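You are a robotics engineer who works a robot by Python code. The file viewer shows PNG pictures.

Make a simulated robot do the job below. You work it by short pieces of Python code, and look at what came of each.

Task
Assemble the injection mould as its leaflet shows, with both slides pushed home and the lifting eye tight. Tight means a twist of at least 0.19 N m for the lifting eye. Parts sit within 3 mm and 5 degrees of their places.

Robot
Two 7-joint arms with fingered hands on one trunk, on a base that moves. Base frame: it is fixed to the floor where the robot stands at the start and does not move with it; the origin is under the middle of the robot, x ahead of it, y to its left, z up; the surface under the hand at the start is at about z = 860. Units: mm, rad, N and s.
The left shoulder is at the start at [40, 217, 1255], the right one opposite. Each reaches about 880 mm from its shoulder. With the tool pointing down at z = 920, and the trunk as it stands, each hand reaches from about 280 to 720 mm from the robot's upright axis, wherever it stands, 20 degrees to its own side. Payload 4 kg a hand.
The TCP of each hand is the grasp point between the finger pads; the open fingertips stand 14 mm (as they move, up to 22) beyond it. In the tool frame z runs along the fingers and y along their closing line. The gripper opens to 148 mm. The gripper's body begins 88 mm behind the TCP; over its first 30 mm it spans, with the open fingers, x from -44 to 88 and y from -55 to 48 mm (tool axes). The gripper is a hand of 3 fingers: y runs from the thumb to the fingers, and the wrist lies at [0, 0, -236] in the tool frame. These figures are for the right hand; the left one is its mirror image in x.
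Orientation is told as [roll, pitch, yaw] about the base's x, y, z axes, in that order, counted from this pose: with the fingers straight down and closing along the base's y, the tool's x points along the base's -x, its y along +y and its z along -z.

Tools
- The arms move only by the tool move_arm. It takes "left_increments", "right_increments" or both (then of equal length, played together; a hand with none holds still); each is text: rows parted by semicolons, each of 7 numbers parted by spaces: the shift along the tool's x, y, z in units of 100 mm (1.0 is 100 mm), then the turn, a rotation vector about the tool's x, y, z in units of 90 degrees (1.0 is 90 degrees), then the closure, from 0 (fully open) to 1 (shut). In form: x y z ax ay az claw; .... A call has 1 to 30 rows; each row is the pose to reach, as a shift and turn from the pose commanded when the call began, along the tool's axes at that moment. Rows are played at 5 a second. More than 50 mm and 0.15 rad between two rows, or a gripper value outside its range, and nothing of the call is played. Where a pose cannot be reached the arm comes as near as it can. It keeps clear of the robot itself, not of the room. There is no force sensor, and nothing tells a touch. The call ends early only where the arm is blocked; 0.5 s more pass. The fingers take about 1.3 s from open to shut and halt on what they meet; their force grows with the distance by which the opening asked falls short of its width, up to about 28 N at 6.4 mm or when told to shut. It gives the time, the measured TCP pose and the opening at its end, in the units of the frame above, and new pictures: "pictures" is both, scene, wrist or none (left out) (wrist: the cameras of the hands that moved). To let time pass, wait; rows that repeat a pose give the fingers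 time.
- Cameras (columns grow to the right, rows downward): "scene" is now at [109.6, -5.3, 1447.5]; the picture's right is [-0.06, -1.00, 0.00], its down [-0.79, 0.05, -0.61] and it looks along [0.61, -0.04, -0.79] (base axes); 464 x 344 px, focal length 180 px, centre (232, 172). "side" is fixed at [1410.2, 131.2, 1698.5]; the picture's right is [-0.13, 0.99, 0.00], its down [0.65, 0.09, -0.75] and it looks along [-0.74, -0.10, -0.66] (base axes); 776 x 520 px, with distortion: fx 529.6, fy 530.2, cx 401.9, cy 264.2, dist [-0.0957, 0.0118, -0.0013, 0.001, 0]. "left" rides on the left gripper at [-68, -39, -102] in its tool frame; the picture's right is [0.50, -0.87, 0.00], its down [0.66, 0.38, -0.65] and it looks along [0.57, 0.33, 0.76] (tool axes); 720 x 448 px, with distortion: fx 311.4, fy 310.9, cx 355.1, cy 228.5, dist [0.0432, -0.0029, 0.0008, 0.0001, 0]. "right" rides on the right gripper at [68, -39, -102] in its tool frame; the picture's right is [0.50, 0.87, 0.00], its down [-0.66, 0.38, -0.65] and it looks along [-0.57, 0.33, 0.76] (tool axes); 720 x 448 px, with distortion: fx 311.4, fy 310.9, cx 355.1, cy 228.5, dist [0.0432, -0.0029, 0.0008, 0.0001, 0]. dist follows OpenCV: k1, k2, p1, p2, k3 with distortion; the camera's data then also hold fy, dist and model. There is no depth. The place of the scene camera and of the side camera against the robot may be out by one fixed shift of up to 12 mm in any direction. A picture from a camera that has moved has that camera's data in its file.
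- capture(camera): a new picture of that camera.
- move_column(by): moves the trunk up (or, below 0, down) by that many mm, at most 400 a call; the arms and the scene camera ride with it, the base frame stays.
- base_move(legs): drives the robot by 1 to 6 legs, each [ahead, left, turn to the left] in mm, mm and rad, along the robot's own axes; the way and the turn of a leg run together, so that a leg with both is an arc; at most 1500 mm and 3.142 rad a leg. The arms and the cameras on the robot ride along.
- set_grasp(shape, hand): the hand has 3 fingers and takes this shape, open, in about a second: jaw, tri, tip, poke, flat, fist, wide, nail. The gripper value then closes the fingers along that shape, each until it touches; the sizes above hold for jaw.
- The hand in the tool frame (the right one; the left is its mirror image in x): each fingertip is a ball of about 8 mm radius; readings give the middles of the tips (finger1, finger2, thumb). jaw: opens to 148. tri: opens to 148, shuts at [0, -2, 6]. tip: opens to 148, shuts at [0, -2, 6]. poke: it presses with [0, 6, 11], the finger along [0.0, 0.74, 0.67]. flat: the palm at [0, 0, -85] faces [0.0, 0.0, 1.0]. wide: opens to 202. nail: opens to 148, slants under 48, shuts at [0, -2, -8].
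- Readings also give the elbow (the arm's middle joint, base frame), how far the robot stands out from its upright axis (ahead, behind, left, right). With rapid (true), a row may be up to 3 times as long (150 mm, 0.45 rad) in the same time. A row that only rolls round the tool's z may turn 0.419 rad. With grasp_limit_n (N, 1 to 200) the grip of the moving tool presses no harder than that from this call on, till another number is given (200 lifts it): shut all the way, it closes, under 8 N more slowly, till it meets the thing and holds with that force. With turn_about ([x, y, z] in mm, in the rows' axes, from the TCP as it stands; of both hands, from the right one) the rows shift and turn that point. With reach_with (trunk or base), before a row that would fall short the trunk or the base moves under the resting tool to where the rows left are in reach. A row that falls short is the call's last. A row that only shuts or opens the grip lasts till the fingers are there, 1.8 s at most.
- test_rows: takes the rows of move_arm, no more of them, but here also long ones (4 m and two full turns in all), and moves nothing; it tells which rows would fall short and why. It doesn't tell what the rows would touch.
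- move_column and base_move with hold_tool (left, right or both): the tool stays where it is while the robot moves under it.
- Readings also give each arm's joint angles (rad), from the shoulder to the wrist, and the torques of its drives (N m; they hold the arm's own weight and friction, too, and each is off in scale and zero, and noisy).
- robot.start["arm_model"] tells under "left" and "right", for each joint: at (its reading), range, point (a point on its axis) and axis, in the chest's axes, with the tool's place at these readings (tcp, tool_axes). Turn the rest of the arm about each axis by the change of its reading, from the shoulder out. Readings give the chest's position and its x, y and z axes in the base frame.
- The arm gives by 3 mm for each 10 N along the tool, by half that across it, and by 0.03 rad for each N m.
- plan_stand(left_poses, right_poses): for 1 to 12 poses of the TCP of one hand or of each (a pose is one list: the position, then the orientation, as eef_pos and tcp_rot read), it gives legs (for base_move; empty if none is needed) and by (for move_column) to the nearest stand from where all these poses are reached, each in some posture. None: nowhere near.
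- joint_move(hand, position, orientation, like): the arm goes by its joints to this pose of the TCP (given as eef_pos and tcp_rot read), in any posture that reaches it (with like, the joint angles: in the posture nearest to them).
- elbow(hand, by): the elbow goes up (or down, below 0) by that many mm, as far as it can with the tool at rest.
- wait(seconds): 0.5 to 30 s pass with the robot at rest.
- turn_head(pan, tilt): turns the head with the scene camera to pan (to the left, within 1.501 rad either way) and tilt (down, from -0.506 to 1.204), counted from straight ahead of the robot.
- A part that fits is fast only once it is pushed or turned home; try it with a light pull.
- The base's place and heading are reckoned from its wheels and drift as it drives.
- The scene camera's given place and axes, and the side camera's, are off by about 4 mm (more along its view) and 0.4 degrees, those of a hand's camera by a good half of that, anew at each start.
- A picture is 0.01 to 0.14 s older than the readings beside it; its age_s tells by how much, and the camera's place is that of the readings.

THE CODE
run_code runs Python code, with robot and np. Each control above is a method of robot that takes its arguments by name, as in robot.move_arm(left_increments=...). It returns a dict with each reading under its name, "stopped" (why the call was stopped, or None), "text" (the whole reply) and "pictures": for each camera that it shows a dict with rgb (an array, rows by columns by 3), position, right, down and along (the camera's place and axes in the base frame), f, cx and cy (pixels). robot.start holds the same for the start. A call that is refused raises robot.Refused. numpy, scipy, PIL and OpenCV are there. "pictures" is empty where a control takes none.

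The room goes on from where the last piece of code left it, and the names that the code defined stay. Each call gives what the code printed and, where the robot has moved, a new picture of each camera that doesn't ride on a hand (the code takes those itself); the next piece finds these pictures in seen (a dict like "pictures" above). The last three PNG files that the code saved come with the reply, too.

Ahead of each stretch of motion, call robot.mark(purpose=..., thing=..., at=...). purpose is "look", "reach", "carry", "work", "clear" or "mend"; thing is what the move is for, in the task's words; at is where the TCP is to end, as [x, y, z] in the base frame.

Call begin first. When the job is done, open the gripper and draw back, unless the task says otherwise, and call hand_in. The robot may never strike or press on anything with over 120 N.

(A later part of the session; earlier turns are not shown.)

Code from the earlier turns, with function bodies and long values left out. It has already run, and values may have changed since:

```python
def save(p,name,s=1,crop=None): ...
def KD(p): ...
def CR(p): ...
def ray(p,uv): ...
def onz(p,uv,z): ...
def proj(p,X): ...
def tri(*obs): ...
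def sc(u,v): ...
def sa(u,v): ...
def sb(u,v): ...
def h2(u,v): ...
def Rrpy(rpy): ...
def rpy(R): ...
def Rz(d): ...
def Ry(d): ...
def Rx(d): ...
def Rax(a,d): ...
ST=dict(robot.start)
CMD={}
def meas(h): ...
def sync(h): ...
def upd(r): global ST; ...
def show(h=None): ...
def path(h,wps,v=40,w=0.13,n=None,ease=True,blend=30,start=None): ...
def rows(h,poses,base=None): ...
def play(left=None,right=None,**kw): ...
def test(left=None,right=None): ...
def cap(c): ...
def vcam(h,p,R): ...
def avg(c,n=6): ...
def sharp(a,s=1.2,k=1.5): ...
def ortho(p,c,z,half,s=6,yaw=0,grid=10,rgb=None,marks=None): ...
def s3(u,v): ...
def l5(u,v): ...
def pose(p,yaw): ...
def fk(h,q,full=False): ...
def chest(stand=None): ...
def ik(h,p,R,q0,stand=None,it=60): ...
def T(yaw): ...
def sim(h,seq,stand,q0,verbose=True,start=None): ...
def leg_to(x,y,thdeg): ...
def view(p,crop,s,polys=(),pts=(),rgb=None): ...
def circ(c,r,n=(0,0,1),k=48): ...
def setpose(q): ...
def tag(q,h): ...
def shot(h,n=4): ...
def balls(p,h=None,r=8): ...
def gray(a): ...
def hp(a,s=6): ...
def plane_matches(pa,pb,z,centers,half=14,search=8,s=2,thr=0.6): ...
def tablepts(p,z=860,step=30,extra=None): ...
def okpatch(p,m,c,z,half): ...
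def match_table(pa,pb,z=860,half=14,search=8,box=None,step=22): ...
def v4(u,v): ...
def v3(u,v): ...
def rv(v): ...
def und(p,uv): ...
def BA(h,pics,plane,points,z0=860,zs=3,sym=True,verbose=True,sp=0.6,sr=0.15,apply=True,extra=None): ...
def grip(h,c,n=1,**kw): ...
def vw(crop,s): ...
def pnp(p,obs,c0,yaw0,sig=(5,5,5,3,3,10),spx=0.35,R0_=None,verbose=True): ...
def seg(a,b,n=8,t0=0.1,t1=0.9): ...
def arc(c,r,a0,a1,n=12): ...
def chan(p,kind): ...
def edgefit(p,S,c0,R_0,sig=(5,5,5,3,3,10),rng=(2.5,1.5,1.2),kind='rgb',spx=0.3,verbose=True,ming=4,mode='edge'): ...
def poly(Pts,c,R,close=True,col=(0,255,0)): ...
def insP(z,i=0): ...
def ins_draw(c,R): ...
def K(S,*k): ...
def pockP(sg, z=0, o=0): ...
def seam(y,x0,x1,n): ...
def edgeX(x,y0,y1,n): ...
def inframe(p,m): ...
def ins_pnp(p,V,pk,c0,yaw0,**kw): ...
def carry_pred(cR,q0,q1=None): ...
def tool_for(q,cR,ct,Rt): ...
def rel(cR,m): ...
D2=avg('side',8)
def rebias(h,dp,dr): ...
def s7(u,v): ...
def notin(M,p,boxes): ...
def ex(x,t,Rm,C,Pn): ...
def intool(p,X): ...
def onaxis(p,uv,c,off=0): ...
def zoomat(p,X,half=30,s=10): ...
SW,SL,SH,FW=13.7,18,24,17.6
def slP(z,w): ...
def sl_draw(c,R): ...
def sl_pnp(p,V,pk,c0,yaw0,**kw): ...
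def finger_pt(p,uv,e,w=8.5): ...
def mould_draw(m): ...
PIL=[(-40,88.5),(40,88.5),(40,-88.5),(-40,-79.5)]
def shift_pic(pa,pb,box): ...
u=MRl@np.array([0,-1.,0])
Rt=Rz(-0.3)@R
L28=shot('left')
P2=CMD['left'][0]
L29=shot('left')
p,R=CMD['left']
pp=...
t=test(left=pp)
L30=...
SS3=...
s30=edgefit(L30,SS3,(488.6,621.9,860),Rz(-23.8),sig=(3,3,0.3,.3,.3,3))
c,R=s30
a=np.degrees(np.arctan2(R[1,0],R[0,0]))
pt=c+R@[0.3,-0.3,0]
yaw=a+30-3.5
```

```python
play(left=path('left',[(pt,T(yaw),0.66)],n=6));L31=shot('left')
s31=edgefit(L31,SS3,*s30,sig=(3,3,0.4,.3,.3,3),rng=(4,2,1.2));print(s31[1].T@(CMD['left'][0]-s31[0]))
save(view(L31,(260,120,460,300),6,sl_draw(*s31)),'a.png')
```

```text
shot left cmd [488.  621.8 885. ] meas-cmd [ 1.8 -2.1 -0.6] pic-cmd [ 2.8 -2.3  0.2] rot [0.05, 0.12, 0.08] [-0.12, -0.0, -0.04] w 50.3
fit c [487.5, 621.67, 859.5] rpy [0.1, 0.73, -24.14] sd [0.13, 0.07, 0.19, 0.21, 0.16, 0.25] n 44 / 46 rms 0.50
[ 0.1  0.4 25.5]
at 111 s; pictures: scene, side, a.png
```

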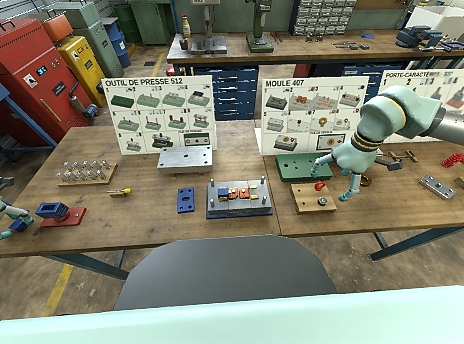

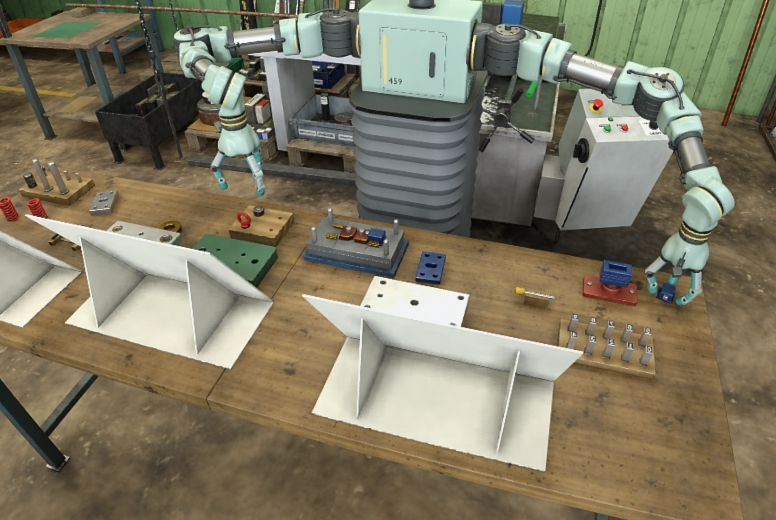

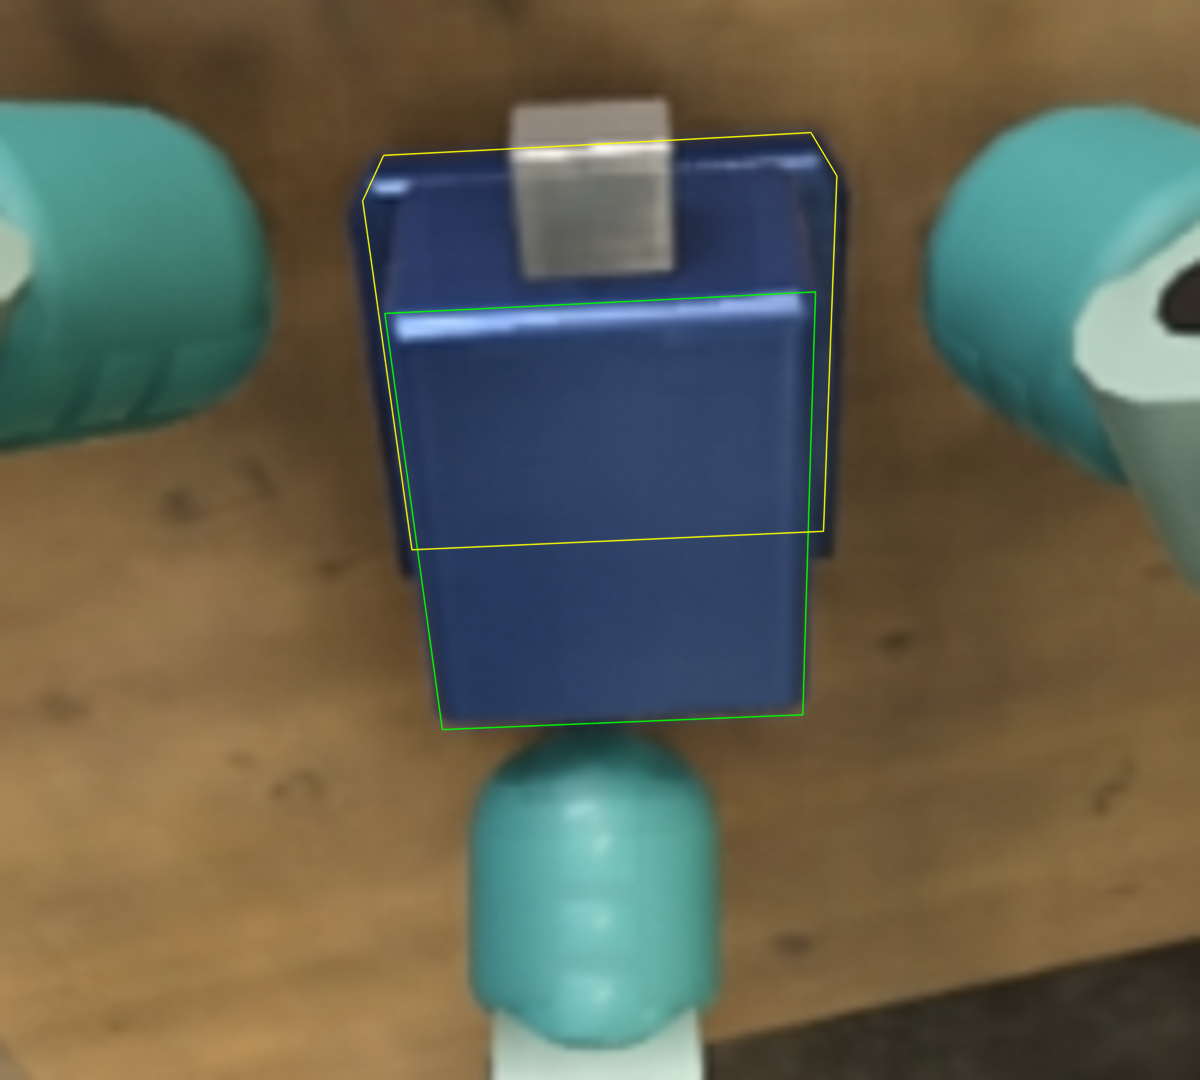

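```python
grip('left',1.0,n=2,grasp_limit_n=10)
L32=shot('left');print(ST['left_fingertips'])
save(view(L32,(260,120,460,300),6,sl_draw(*s31)),'a.png')
```

```text
shot left cmd [488.  621.8 885. ] meas-cmd [ 1.5 -2.1 -1.1] pic-cmd [ 2.6 -2.2 -0.3] rot [0.05, 0.12, 0.08] [-0.11, 0.02, -0.04] w 29.0
[[-19.8, 12.6, 4.7], [15.7, 10.8, 4.6], [-0.2, -21.9, 4.9]]
at 113 s; pictures: scene, side, a.png
```

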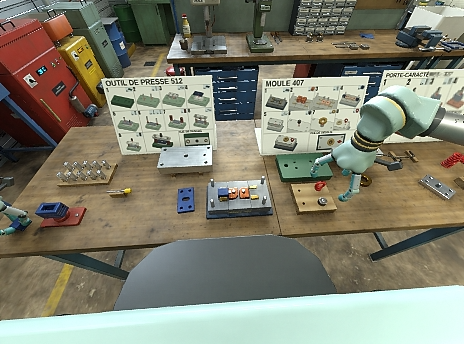

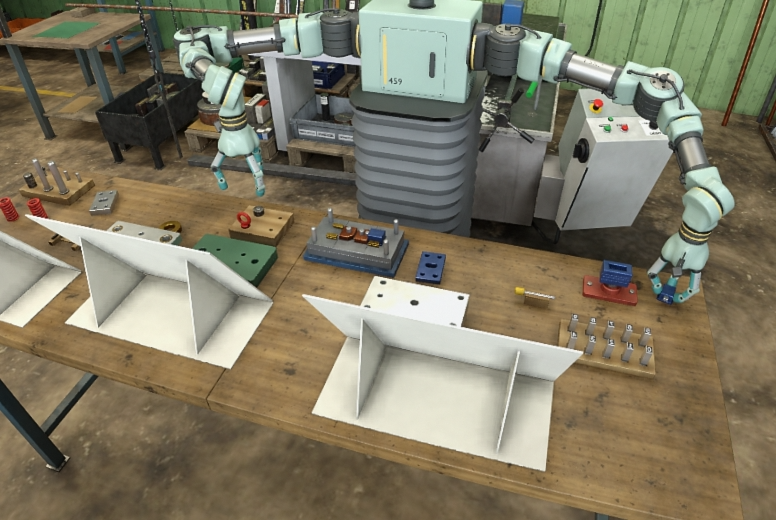

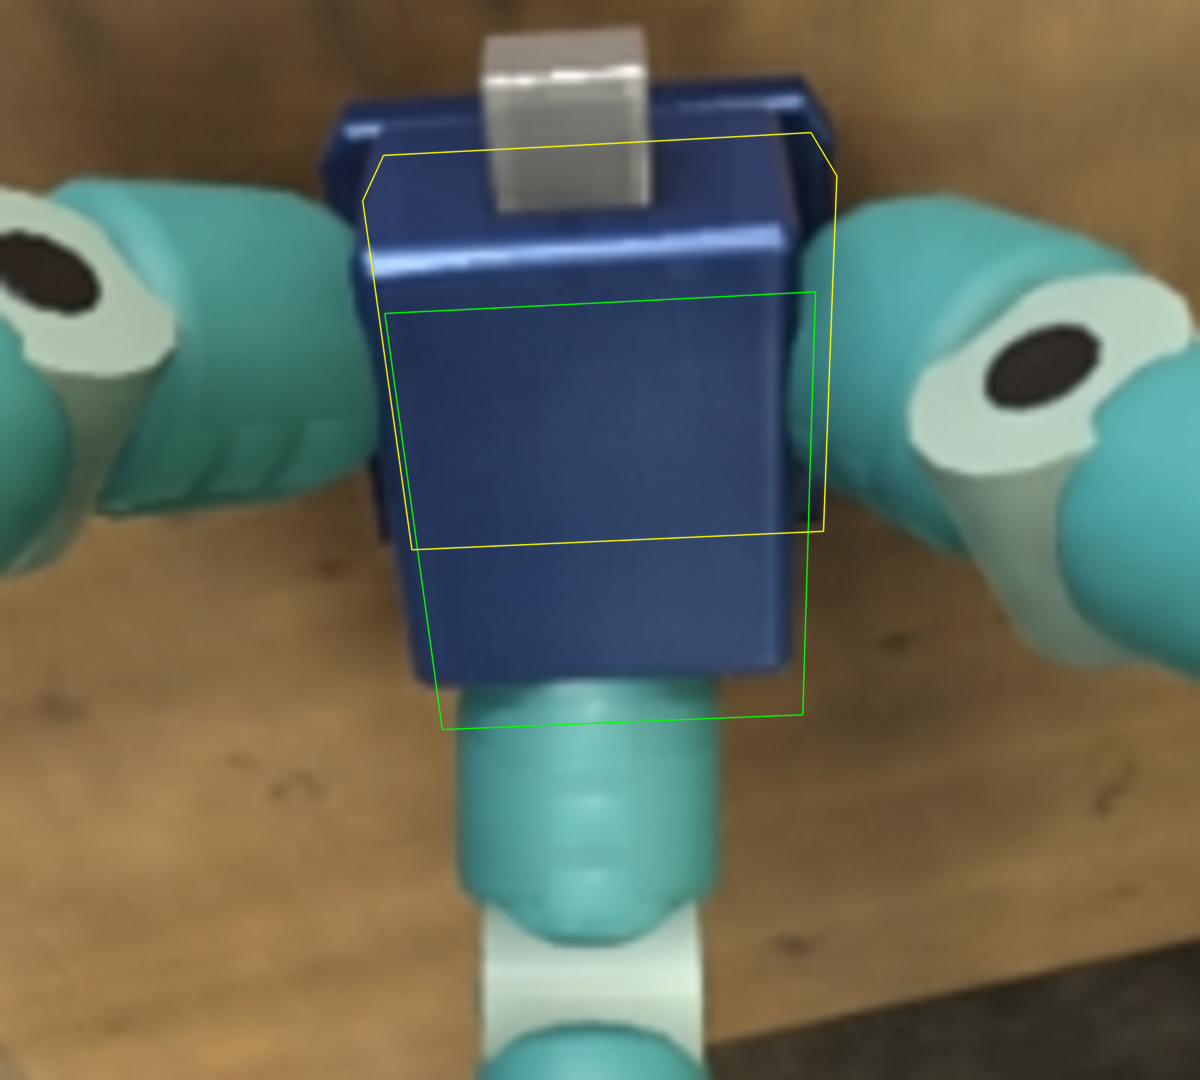

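```python
SS4=K(seg((-SL,-SW,SH-.8),(-SL,SW,SH-.8),8),'rgb')+K(seg((SL-.6,-SW,SH-.3),(SL-.6,SW,SH-.3),8),'g','ridge')+K(seg((SL,-15,0),(SL,-7,0),4),'blue')+K(seg((SL,7,0),(SL,15,0),4),'blue')+K(seg((9,FW,4),(SL-4,FW,4),3),'blue')+K(seg((9,-FW,4),(SL-4,-FW,4),3),'blue')+K(seg((-SL,SW,SH-.8),(-9,SW,SH-.8),4),'blue')+K(seg((-SL,-SW,SH-.8),(-9,-SW,SH-.8),4),'blue')
s32=edgefit(L32,SS4,s31[0]+s31[1]@[4.3,1.4,0],s31[1],sig=(3,3,0.5,1,1,3),rng=(4,2,1.2));print(np.round(edgefit.e,1))
print('tcp in slide',s32[1].T@(CMD['left'][0]-s32[0]))
MC=np.array([439.3,-106.3,908]);MR=Rz(-7.4)
def slide_target(m,front_y,h,pitch,yaw=0,x=0):
    """right slide: place given by the middle of its front bottom edge"""
    R=m[1]@Rz(90+yaw)@Ry(pitch);f=m[0]+m[1]@np.array([x,front_y,h]);return f-R@np.array([SL,0,0]),R
pt,Rt=tool_for(L32,s32,*slide_target((MC,MR),-66,26,5,-1.5));print(pt,np.degrees(rpy(Rt)))
pp=path('left',[(CMD['left'][0]+[0,0,115],),((470,380,1020),T(30)),((435,-130,1000),Rt),(pt+[0,0,22],Rt),(pt,Rt)],v=45,blend=50)
print(len(pp));t=test(left=pp)
if 'every row' in t['text']:
    robot.mark(purpose='carry',thing='the second slide',at=[429,-194,933])
    play(left=pp);L33=shot('left');print(ST['left_fingertips']);show('left')
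    s33=carry_pred(s32,L32,L33)
    save(view(L33,(190,0,530,320),4.4,sl_draw(*s33)+mould_draw((MC,MR))),'a.png')
```

```text
fit c [491.54, 620.88, 859.45] rpy [-0.21, 1.82, -24.05] sd [0.12, 0.13, 0.18, 0.56, 0.29, 0.42] n 33 / 38 rms 0.30
[ nan -0.9  0.1 -0.1 -0.3  0.1 -0.2  0.   0.2 -0.5 -0.2  0.  -0.3  0.2  0.5  nan  0.2  0.1  0.  -0.1  0.  -0.1  0.1  0.2  nan  nan  nan -0.2  0.   0.  -0.2
  0.4  0.6  0.7  0.1 -0.1 -0.2 -0.2]
tcp in slide [-4.4 -0.6 25.4]
[ 428.3 -191.7  961.3] [  1.6   2.7 108.1]
24
every row is in reach
left fingertips at the last pose, as now bent (base frame): [[411.0, -179.0, 955.0], [424.0, -213.0, 956.0], [450.0, -188.0, 954.0]]
shot left cmd [ 428.3 -191.7  961.3] meas-cmd [-1.1 -2.9 -1.2] pic-cmd [-0.3 -2.3 -2. ] rot [0.05, -0.01, -0.19] [0.05, 0.02, -0.21] w 29.2
[[-19.5, 11.0, 5.3], [14.3, 8.6, 5.4], [-0.2, -21.9, 4.9]]
left pos [ 427.2 -194.6  960.1] rpy [1.6, 2.69, 107.89] w 29.2 cmd-meas [1.1 2.9 1.2] q [1.37, -0.07, -1.51, 1.53, -2.4, 1.93, 1.42] elb [441.9, 100.1, 1186.5]
t 119.0 stopped None base [29.2, -3.9, -0.138] chest [32.9, -7.2, 1256.1]
at 119 s; pictures: scene, side, a.png
```

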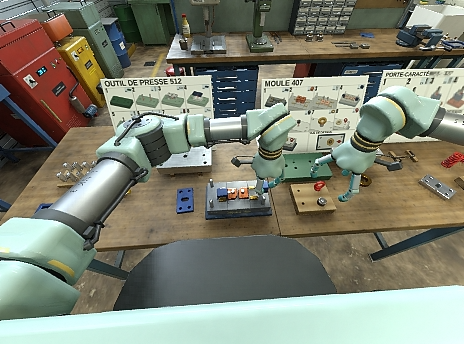

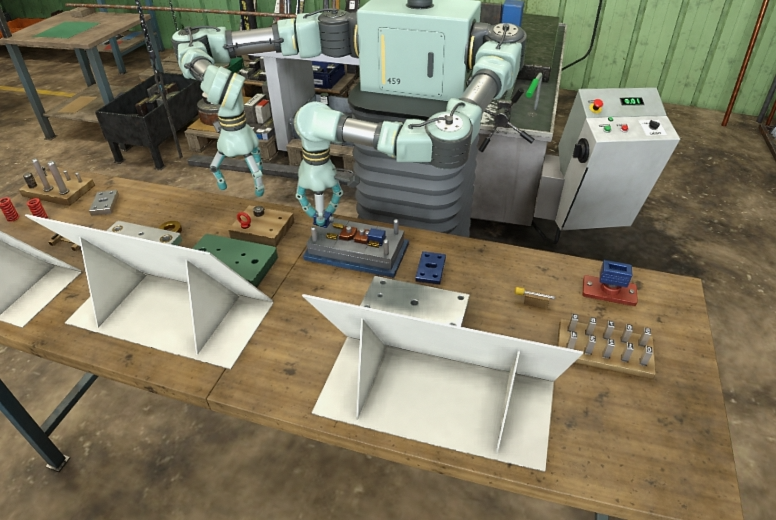

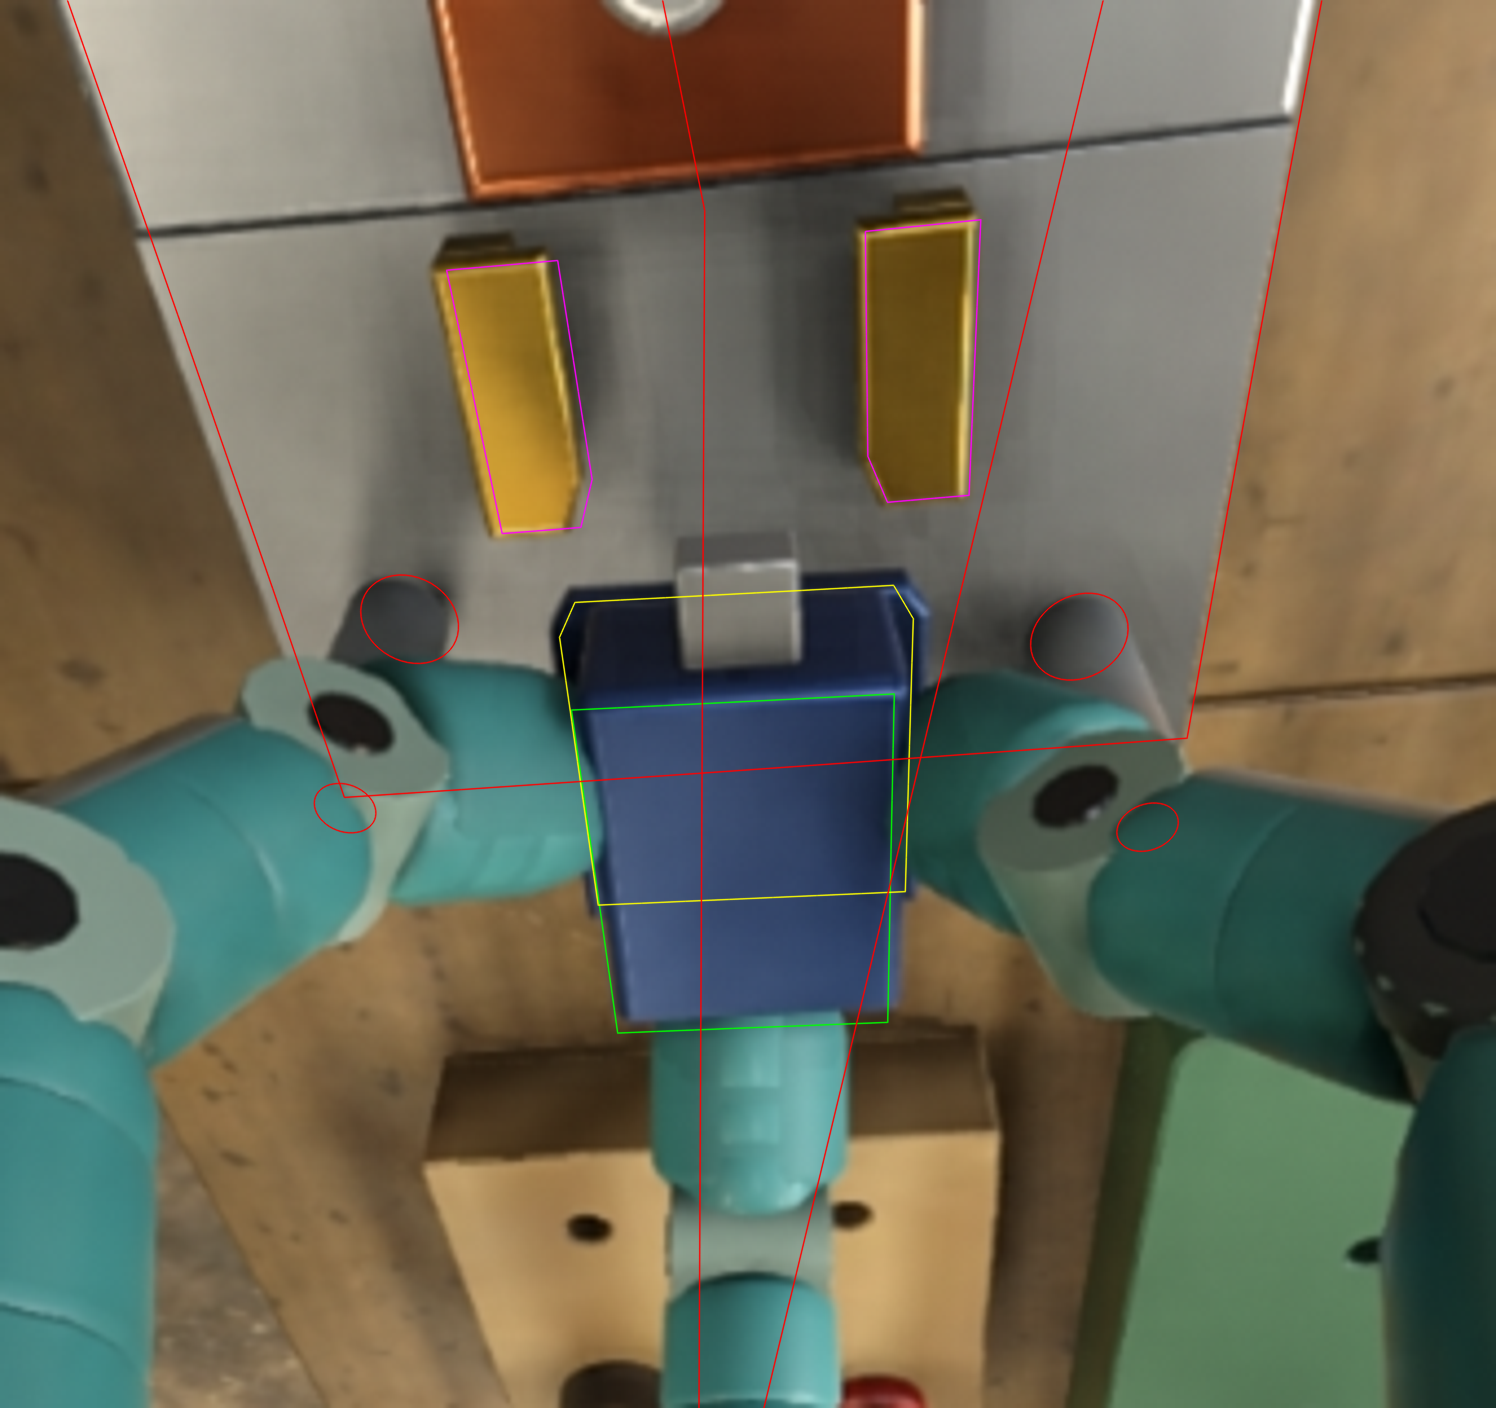

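```python
def gibS(sy):
    S=[]
    for sx in(1,-1):
        S+=K(seg((sx*16.3,sy*65.5,9.1),(sx*24.8,sy*65.5,9.1),3,.2,.8),'blue')+K(seg((sx*24.8,sy*42,9.1),(sx*24.8,sy*64,9.1),6),'blue')
    return S
SMr=seam(-37.7,-53,-24,8)+seam(-37.7,24,53,8)+K(seg((-55,-20,-.7),(-55,-80,-.7),10,0,1),'blue')+K(seg((55,-40,-.7),(55,-95,-.7),10,0,1),'blue')+gibS(-1)
m33=edgefit(L33,SMr,MC+[-0.7,0,1.2],MR,sig=(3,3,2,.15,.15,2),rng=(4,2,1.2));print(np.round(edgefit.e,1))
s33=edgefit(L33,SS4,s33[0]+s33[1]@[1.3,-0.5,0],s33[1],sig=(3,3,0.5,1.5,1.5,3),rng=(4,2,1.2));print(np.round(edgefit.e,1))
print('tcp in slide',s33[1].T@(CMD['left'][0]-s33[0]));rel(s33,m33)
def fingers(p,R,tips):
    out=[]
    for tp,e in zip(tips,[(-.866,.5),(.866,.5),(0,-1)]):
        e=np.array([*e,0]);tp=np.array(tp,float);n=np.array([-e[1],e[0],0]);lat=(tp@n)*n;r=tp@e
        A=tp+e*3+[0,0,1];B=e*(r+17.5)+lat*0.85+[0,0,-10];C=e*53+lat*.55+[0,0,-42]
        out.append([(p+R@(A+(B-A)*s),10 if s<0.75 else 8.7) for s in np.linspace(0,1,12)]+[(p+R@(B+(C-B)*s),8.7) for s in np.linspace(0,1,10)])
    return out
def pil_clear(p,R,m,tips):
    res=[]
    for f in fingers(p,R,tips):
        best=99
        for X,rad in f:
            Y=m[1].T@(X-m[0])
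            for x,y in PIL:
                zs=np.linspace(0,38.3,40);rr=np.interp(zs,[0,34,38.3],[5.75,5.75,3.3]);d=np.hypot(Y[0]-x,Y[1]-y)
                best=min(best,np.min(np.hypot(np.maximum(d-rr,0),Y[2]-zs))-rad)
        res.append(round(best,1))
    return res
tips=ST['left_fingertips']
for pit,yw,x in [(0,0,0),(5,-1.5,0),(5,-3,0),(8,-2,0),(8,-3,0),(10,-3,0)]:
    print(pit,yw,[pil_clear(*tool_for(L33,s33,*slide_target(m33,-66.2,h,pit,yw,x)),m33,tips) for h in(8,4,0)])
save(view(L33,(190,0,530,320),4.4,sl_draw(*s33)+mould_draw(m33)[1:]),'a.png')
```

```text
fit c [438.23, -105.06, 910.8] rpy [-0.01, -0.24, -7.23] sd [0.07, 0.04, 0.17, 0.14, 0.1, 0.04] n 50 / 54 rms 0.40
[ 0.1  0.  -0.1  0.1  0.  -0.1 -0.1  0.   0.1 -0.   0.1  0.1  0.1  0.1  0.   0.1  nan  0.7  0.8  0.1 -0.   0.1  0.   0.  -0.1  0.1  0.5  0.4  0.1  0.1  0.2
  0.1 -0.   0.  -0.2 -0.4 -0.1  0.  -0.2  nan -1.2 -1.   nan -1.2 -1.   0.7  nan  0.9  0.1  0.1 -0.2 -0.1 -0.2 -0.1]
fit c [428.65, -188.51, 934.95] rpy [-0.3, 4.18, 81.69] sd [0.14, 0.12, 0.16, 0.17, 0.67, 0.52] n 33 / 38 rms 0.28
[ 0.  -0.3 -0.4  0.1 -0.  -0.5 -0.1 -0.1 -0.1  0.  -0.2 -0.1  0.   0.1  0.6  nan  0.2  0.3  0.  -0.1  0.2  0.1  0.  -0.1  nan  0.1  0.2 -0.2 -0.2 -0.1  0.
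  0.3  0.1 -0.  -1.1  nan  nan  nan]
tcp in slide [-5.1 -0.3 26. ]
in mould frame: top [1.1, -83.99, 24.13] rpy [-0.06, 4.17, 88.94]
0 0 [[np.float64(0.3), np.float64(30.3), np.float64(2.0)], [np.float64(-0.7), np.float64(30.3), np.float64(1.4)], [np.float64(-1.1), np.float64(30.3), np.float64(1.2)]]
5 -1.5 [[np.float64(2.2), np.float64(30.5), np.float64(3.5)], [np.float64(1.7), np.float64(30.5), np.float64(3.1)], [np.float64(1.6), np.float64(30.5), np.float64(3.0)]]
5 -3 [[np.float64(2.6), np.float64(29.9), np.float64(3.1)], [np.float64(2.2), np.float64(29.9), np.float64(2.5)], [np.float64(2.1), np.float64(29.9), np.float64(2.3)]]
8 -2 [[np.float64(3.3), np.float64(29.8), np.float64(4.5)], [np.float64(3.0), np.float64(29.8), np.float64(4.2)], [np.float64(3.0), np.float64(29.8), np.float64(4.2)]]
8 -3 [[np.float64(3.6), np.float64(29.2), np.float64(4.2)], [np.float64(3.4), np.float64(29.2), np.float64(3.8)], [np.float64(3.4), np.float64(29.2), np.float64(3.8)]]
10 -3 [[np.float64(4.2), np.float64(28.8), np.float64(5.0)], [np.float64(4.1), np.float64(28.7), np.float64(4.6)], [np.float64(4.1), np.float64(28.7), np.float64(4.6)]]
at 119 s; pictures: a.png
```

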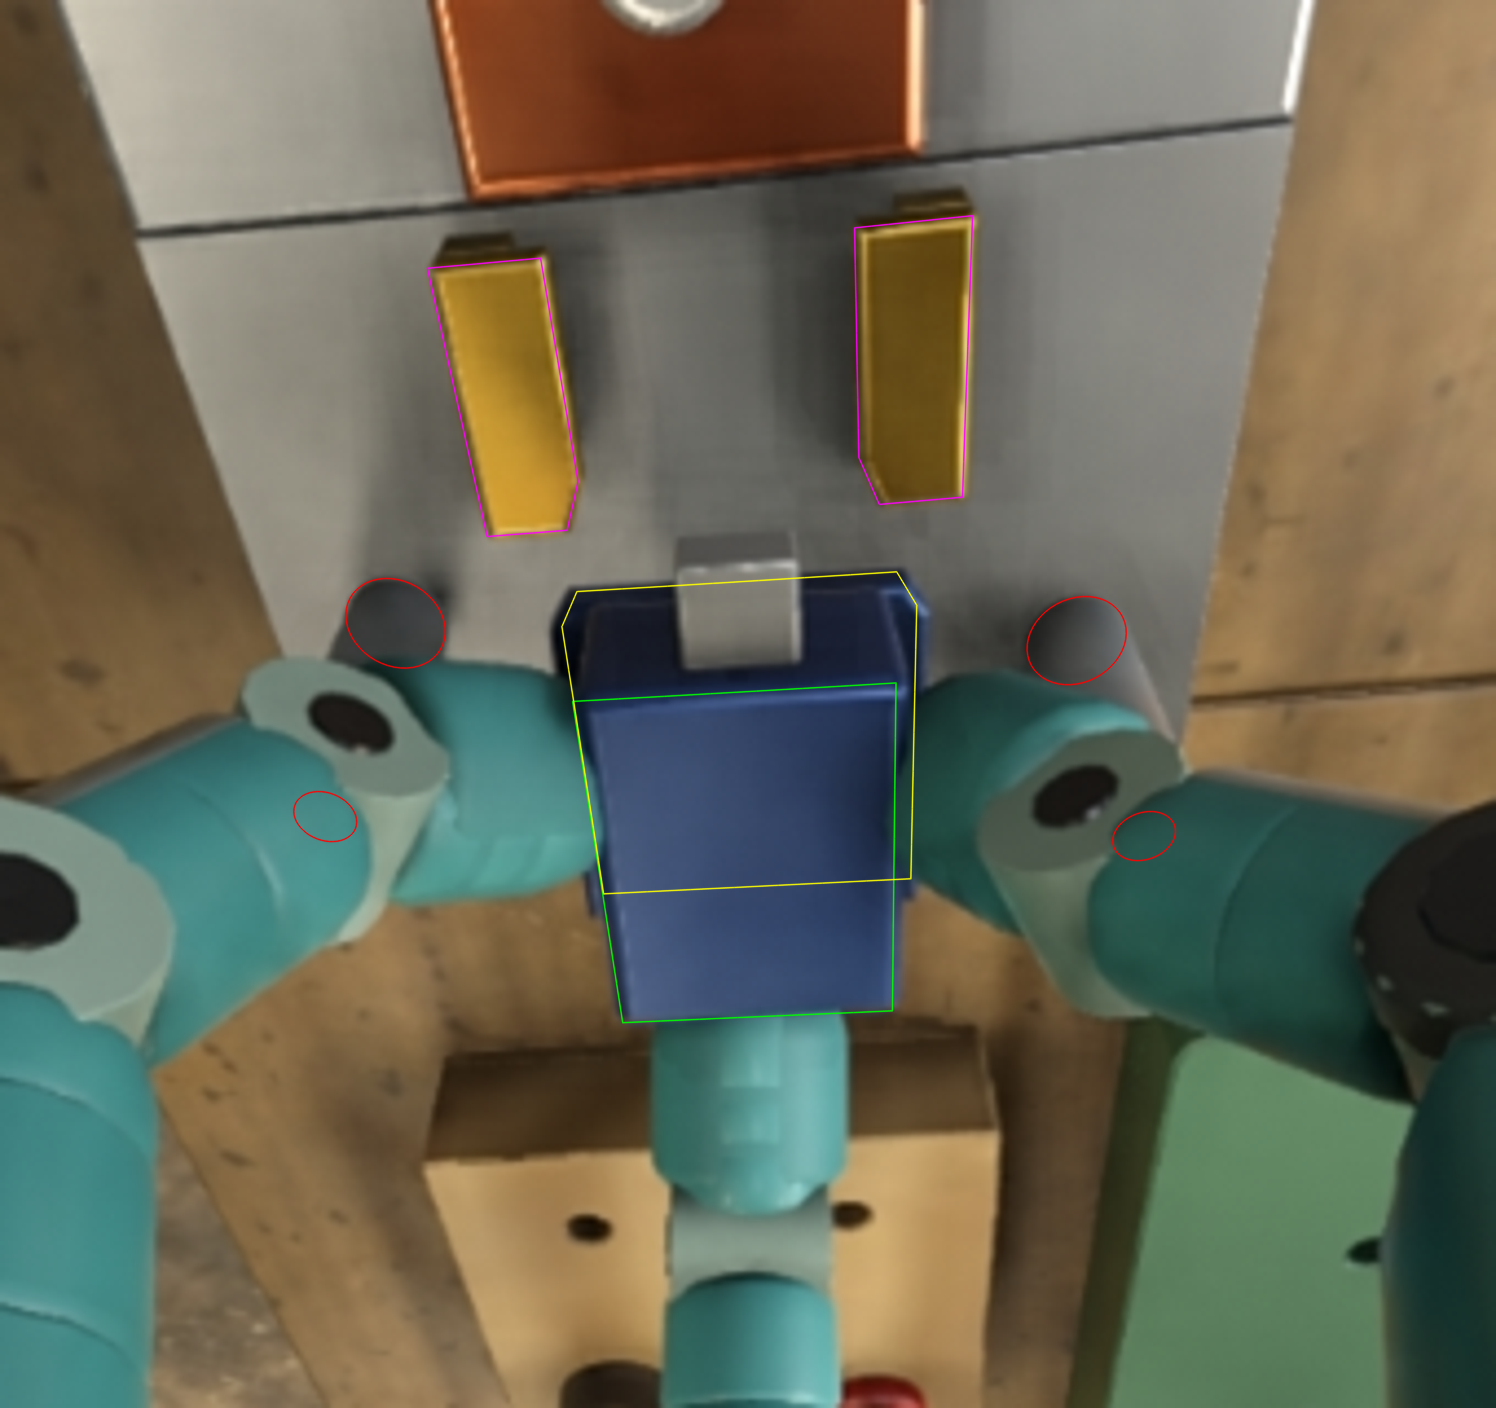

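```python
pt,Rt=tool_for(L33,s33,*slide_target(m33,-67.8,0.5,8,-2.5));print(pt,np.degrees(rpy(Rt)))
play(left=path('left',[(pt+[0,0,15],Rt),(pt,Rt)],n=6,blend=8));L34=shot('left');print(ST['left_fingertips'],ST['left_joint torques'])
m34=edgefit(L34,SMr,*m33,sig=(3,3,2,.15,.15,2),rng=(4,2,1.2))
s34=carry_pred(s33,L33,L34);c,R=rel(s34,m34);print('front edge',c+R@[SL,0,0])
save(view(L34,(220,0,500,260),5,sl_draw(*s34)+mould_draw(m34)[1:]),'a.png')
Ry_=shot('right',8);save(view(Ry_,(360,260,540,440),7,rgb=sharp(Ry_['rgb'])),'b.png')
```

```text
[ 426.6 -191.4  940.3] [  3.4   6.1 106.8]
shot left cmd [ 426.6 -191.4  940.3] meas-cmd [ 1.5 -3.3 -0.9] pic-cmd [ 2.3 -3.5 -1.7] rot [0.24, 0.24, -0.2] [0.12, 0.24, -0.19] w 28.7
[[-19.5, 11.0, 5.3], [16.0, 8.0, 4.7], [-0.2, -21.9, 4.9]] [17.49, -0.53, 7.14, 2.79, -0.02, 0.04, 0.01]
fit c [437.58, -105.08, 910.09] rpy [-0.06, -0.18, -7.39] sd [0.07, 0.04, 0.15, 0.13, 0.1, 0.05] n 47 / 54 rms 0.25
in mould frame: top [0.1, -85.51, 3.65] rpy [-0.06, 7.96, 87.65]
front edge [  0.8 -67.7   1.2]
code14:7: RuntimeWarning: invalid value encountered in cast
  cv2.polylines(im,[np.round(m(pl_)*16).astype(np.int32)],False,col,1,cv2.LINE_AA,4)
shot right cmd [ 375. -390. 1000.] meas-cmd [-0.1 -3.2 -1.8] pic-cmd [ 0.8 -4.8 -0.8] rot [0.35, 0.2, -0.06] [0.31, 0.16, 0.01] w 95.9
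at 121 s; pictures: scene, side, a.png, b.png
```

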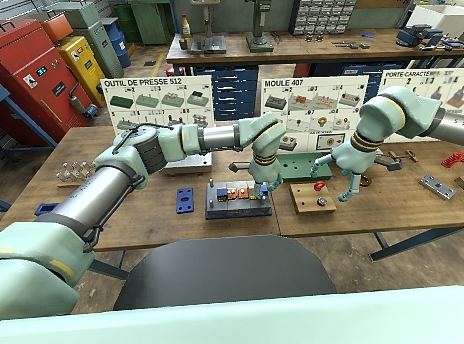

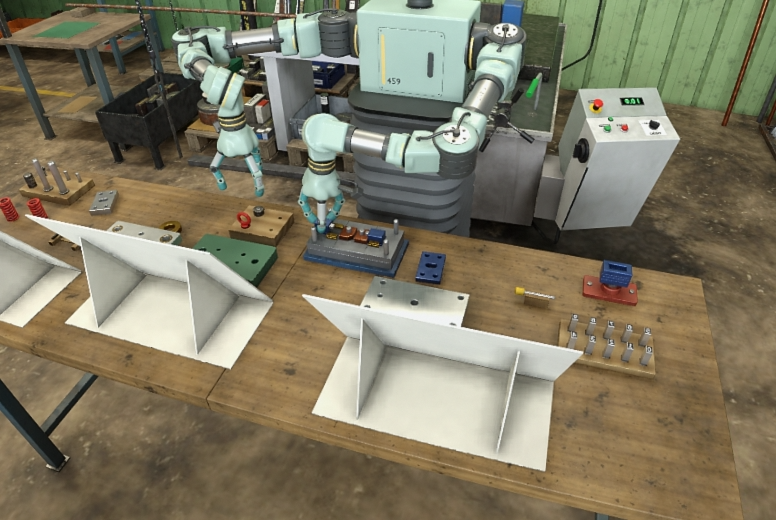

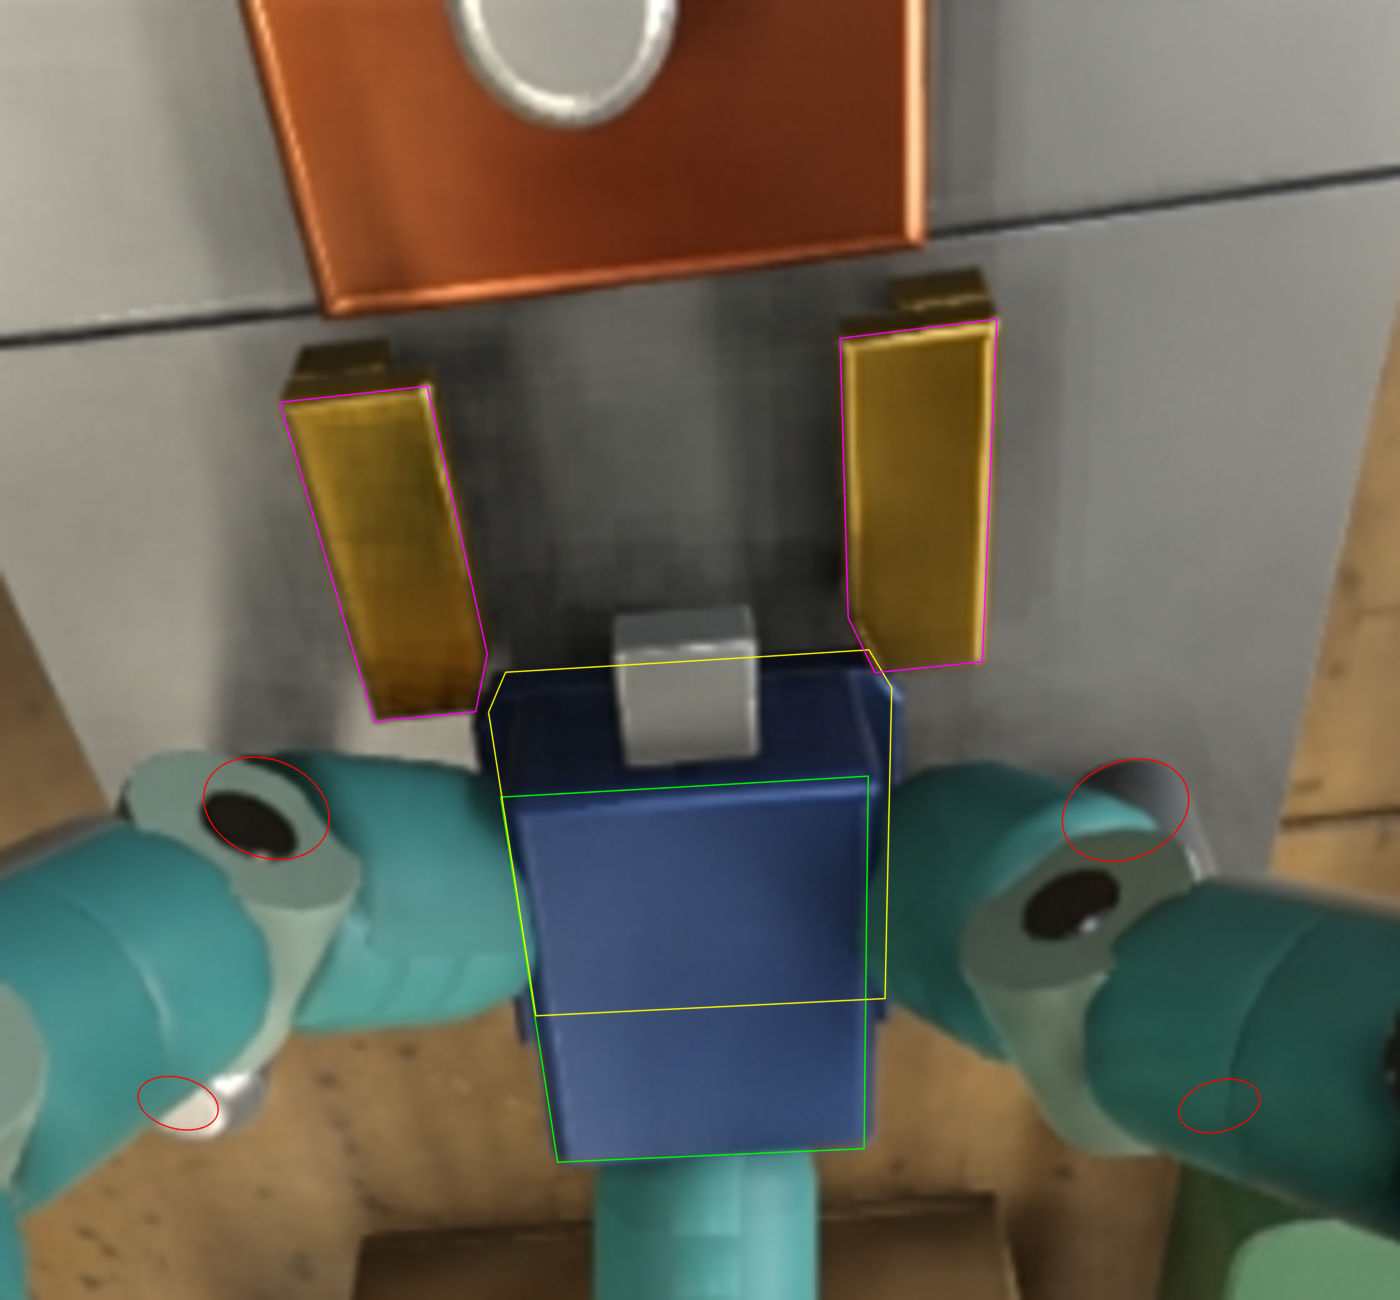

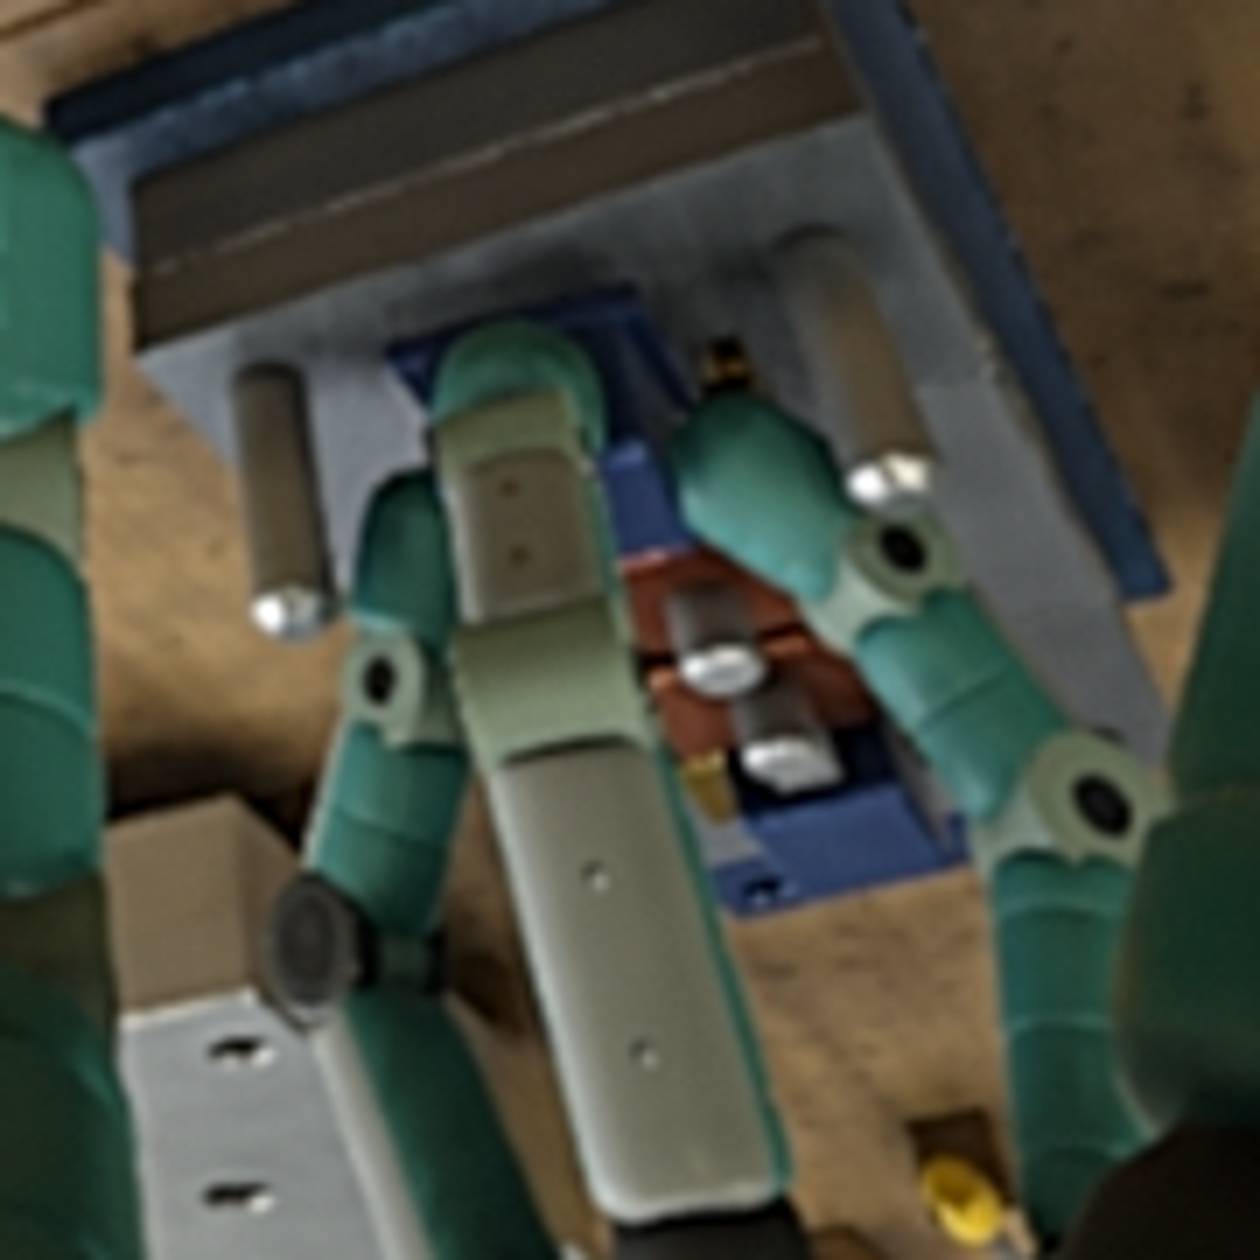

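```python
Vr=vw((360,260),7)
obsR=[((-40,-79.5,38.3),Vr(893,488)),((40,-88.5,38.3),Vr(287,617)),((-0.6,-16.6,23),Vr(722,675)),((-24.8,-65.5,0),Vr(740,338)),((-54.6,-103.6,-.4),Vr(868,116)),((54.6,-103.6,-.4),Vr(134,354)),((-40,-79.5-5.75,0),Vr(815,228)),((40,-88.5-5.75,0),Vr(266,362))]
mR=pnp(Ry_,obsR,(441,-104,908),-7.7,sig=(8,8,3,.3,.3,2),spx=0.6)
qR=inframe(Ry_,mR);qL=inframe(L34,m34);V5_=vw((220,0),5)
for nm,Xs,ur,ul in [('near',(-SL,FW,0),(635,286),None),('far',(-SL,-FW,0),(385,352),None),('top near',(-SL,SW,SH-.8),(640,440),None)]:
    Xm=c+R@np.array(Xs);print(nm,Xm,'pred px',(proj(qR,Xm)[0]-[360,260]+.5)*7,'tri',tri((qR,Vr(*ur)),(qL,proj(qL,Xm)[0])))
```

```text
pnp c [ 440.7 -105.4  909.8] rpy [0.39, 0.12, -8.03] sd [0.8 1.2 0.8 0.3 0.3 0.4] res [1.2, 1.3, 1.5, 0.1, 0.3, -0.6, -0.2, -0.6, 0.1, 0.2, 0.6, -0.3, -1.9, 0.1, -1.8, -0.5]
near [ -18.2 -102.6    6.1] pred px [617.8 244.3] tri (array([-17.7, -98.6,  10.4]), [0.5, 0.5])
far [  17.  -104.     6.2] pred px [375.3 314. ] tri (array([  17.1, -100.5,   10.2]), [0.4, 0.4])
top near [-14.2 -99.6  29.1] pred px [635.2 410.3] tri (array([-13.5, -96.7,  31.7]), [0.1, 0.1])
at 121 s; pictures: none, as the robot has not moved
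```

```python
np.set_printoptions(precision=2,suppress=True)
show()
save(L34,'a.png',2)
print(m34[0],s33[0],s34[0])
```

```text
left pos [ 428.1 -194.7  939.4] rpy [3.55, 5.84, 106.57] w 28.7 cmd-meas [-1.51  3.34  0.9 ] q [1.3, -0.03, -1.49, 1.57, -2.42, 1.85, 1.41] elb [442.2, 117.4, 1164.0]
right pos [ 374.9 -393.2  998.2] rpy [0.4, 0.06, 21.94] w 95.9 cmd-meas [0.1 3.2 1.8] q [1.52, 1.18, -1.57, 2.13, -2.21, 1.86, 1.4] elb [155.9, -566.6, 1247.8]
t 120.8 stopped None base [29.2, -3.9, -0.138] chest [33.3, -7.5, 1256.0]
[ 437.58 -105.08  910.09] [ 428.65 -188.51  934.95] [ 426.67 -189.89  913.82]
at 121 s; pictures: a.png
```

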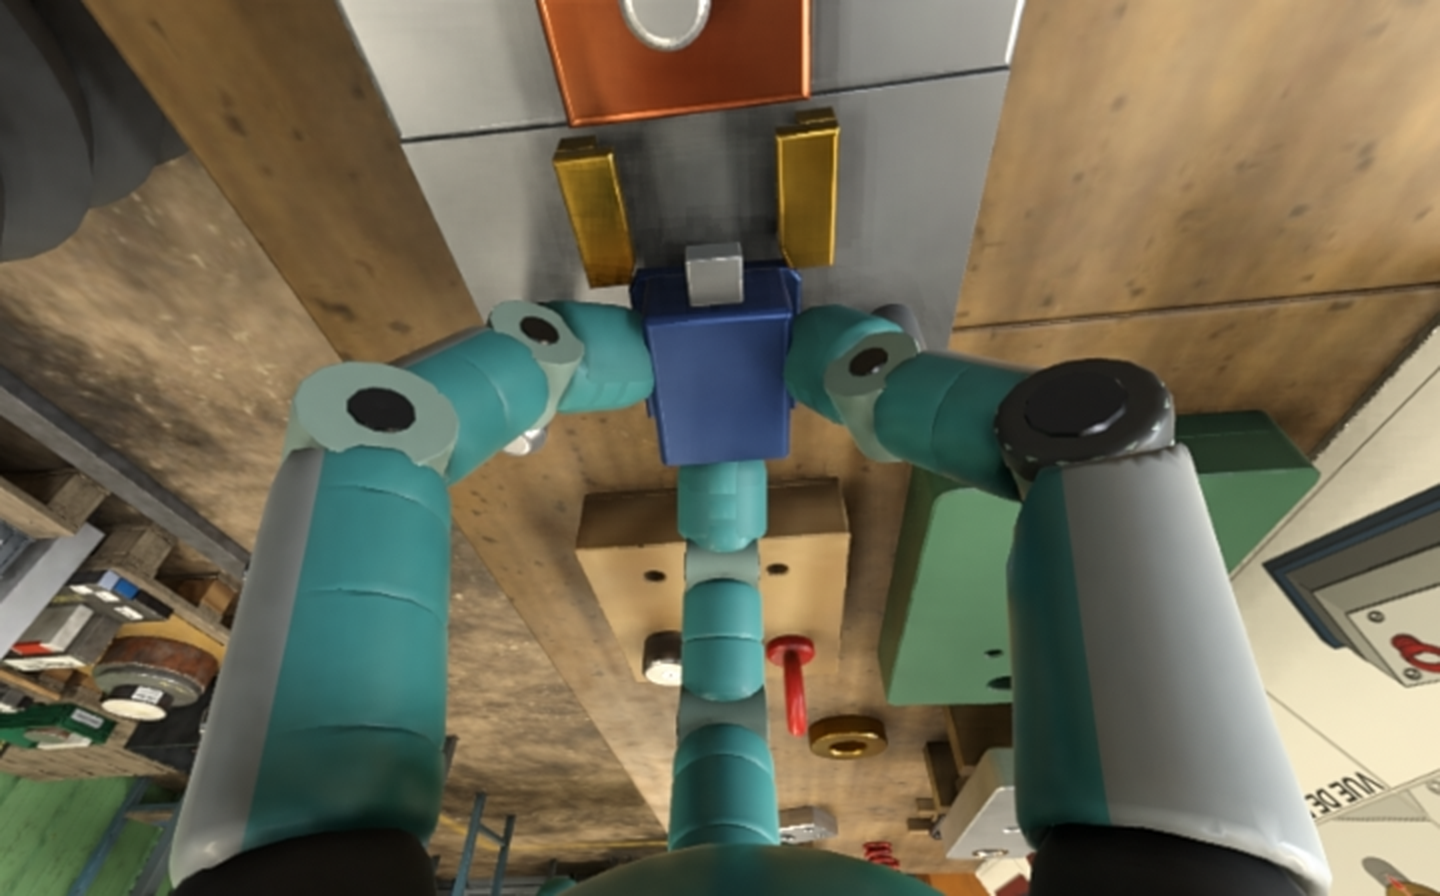

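```python
print([k for k in ST.keys()])
print('tips',ST.get('left_fingertips'))
p,R=CMD['left']
tq0=np.array(ST['left_joint torques']) if 'left_joint torques' in ST else None
tgt=p+m34[1]@np.array([-0.7,0,-4.8])
robot.mark(purpose='carry',thing='second slide',at=tgt.round().tolist())
r=play(left=path('left',[(tgt,R,1.0)],v=3,n=2))
show('left')
L35=shot('left');R35=shot('right')
save(L35,'a.png',3,(220,30,500,280));save(R35,'b.png',5,(360,260,540,440))
print(r['text'])
```

```text
['stopped', 'text', 'time_s', 'left_eef_pos', 'left_tcp_rot', 'left_grip_width', 'left_shape', 'left_fingertips', 'left_joint angles', 'left_joint torques', 'left_elbow', 'right_eef_pos', 'right_tcp_rot', 'right_grip_width', 'right_shape', 'right_fingertips', 'right_joint angles', 'right_joint torques', 'right_elbow', 'trunk travel left (down, up)', 'robot x, y, heading', 'stands out', 'chest position', 'chest axes', 'head pan, tilt', 'pictures', 'arm_model', "right joints allow a turn about the tool's z of", "left joints allow a turn about the tool's z of"]
tips [[-19.5, 11.0, 5.3], [16.0, 8.0, 4.7], [-0.2, -21.9, 4.9]]
left pos [ 425.6 -194.   935.7] rpy [3.55, 5.84, 106.57] w 29.6 cmd-meas [ 0.31  2.72 -0.2 ] q [1.29, -0.03, -1.5, 1.56, -2.43, 1.85, 1.42] elb [438.6, 117.3, 1157.6]
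t 121.9 stopped None base [29.2, -3.8, -0.136] chest [32.7, -7.1, 1256.1]
shot left cmd [ 425.91 -191.28  935.5 ] meas-cmd [-0.31 -2.72  0.2 ] pic-cmd [ 0.76 -2.18 -2.03] rot [0.24, 0.24, -0.2] [0.19, 0.34, -0.11] w 29.6
shot right cmd [ 375. -390. 1000.] meas-cmd [-0.7 -3.  -1.3] pic-cmd [-0.89 -5.17 -0.48] rot [0.35, 0.2, -0.06] [0.42, 0.16, 0.05] w 95.9
time_s: 121.9
left_eef_pos: [425.6, -194.0, 935.7]
left_tcp_rot: [0.062, 0.102, 1.86]
left_grip_width: 29.6
left_shape: jaw
left_fingertips: [[-19.5, 11.0, 5.3], [16.0, 8.0, 4.7], [0.0, -21.7, 4.7]]
left_joint angles: [1.292, -0.031, -1.499, 1.564, -2.426, 1.847, 1.415]
left_joint torques: [17.21, -1.44, 6.43, 2.1, -0.12, -0.16, -0.07]
left_elbow: [438.6, 117.3, 1157.6]
right_eef_pos: [374.3, -393.0, 998.7]
right_tcp_rot: [0.007, 0.001, 0.383]
right_grip_width: 95.9
right_shape: jaw
right_fingertips: [[48.2, 27.8, 5.9], [-47.6, 27.9, 5.5], [0.3, -56.8, 6.1]]
right_joint angles: [1.515, 1.185, -1.567, 2.128, -2.206, 1.864, 1.398]
right_joint torques: [8.88, 1.43, 5.52, 0.58, 0.14, -0.06, -0.01]
right_elbow: [158.4, -570.6, 1248.2]
left joints allow a turn about the tool's z of: [4.712, -1.92]
trunk travel left (down, up): [-426.0, 79.0]
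robot x, y, heading: [29.2, -3.8, -0.136]
stands out: [484.0, 276.0, 276.0, 614.0]
chest position: [32.7, -7.1, 1256.1]
chest axes: [[0.9904, -0.1383, -0.0042], [0.1383, 0.9904, 0.0022], [0.0038, -0.0028, 1.0]]
head pan, tilt: [-0.063, 0.909]
at 122 s; pictures: scene, side, a.png, b.png
```

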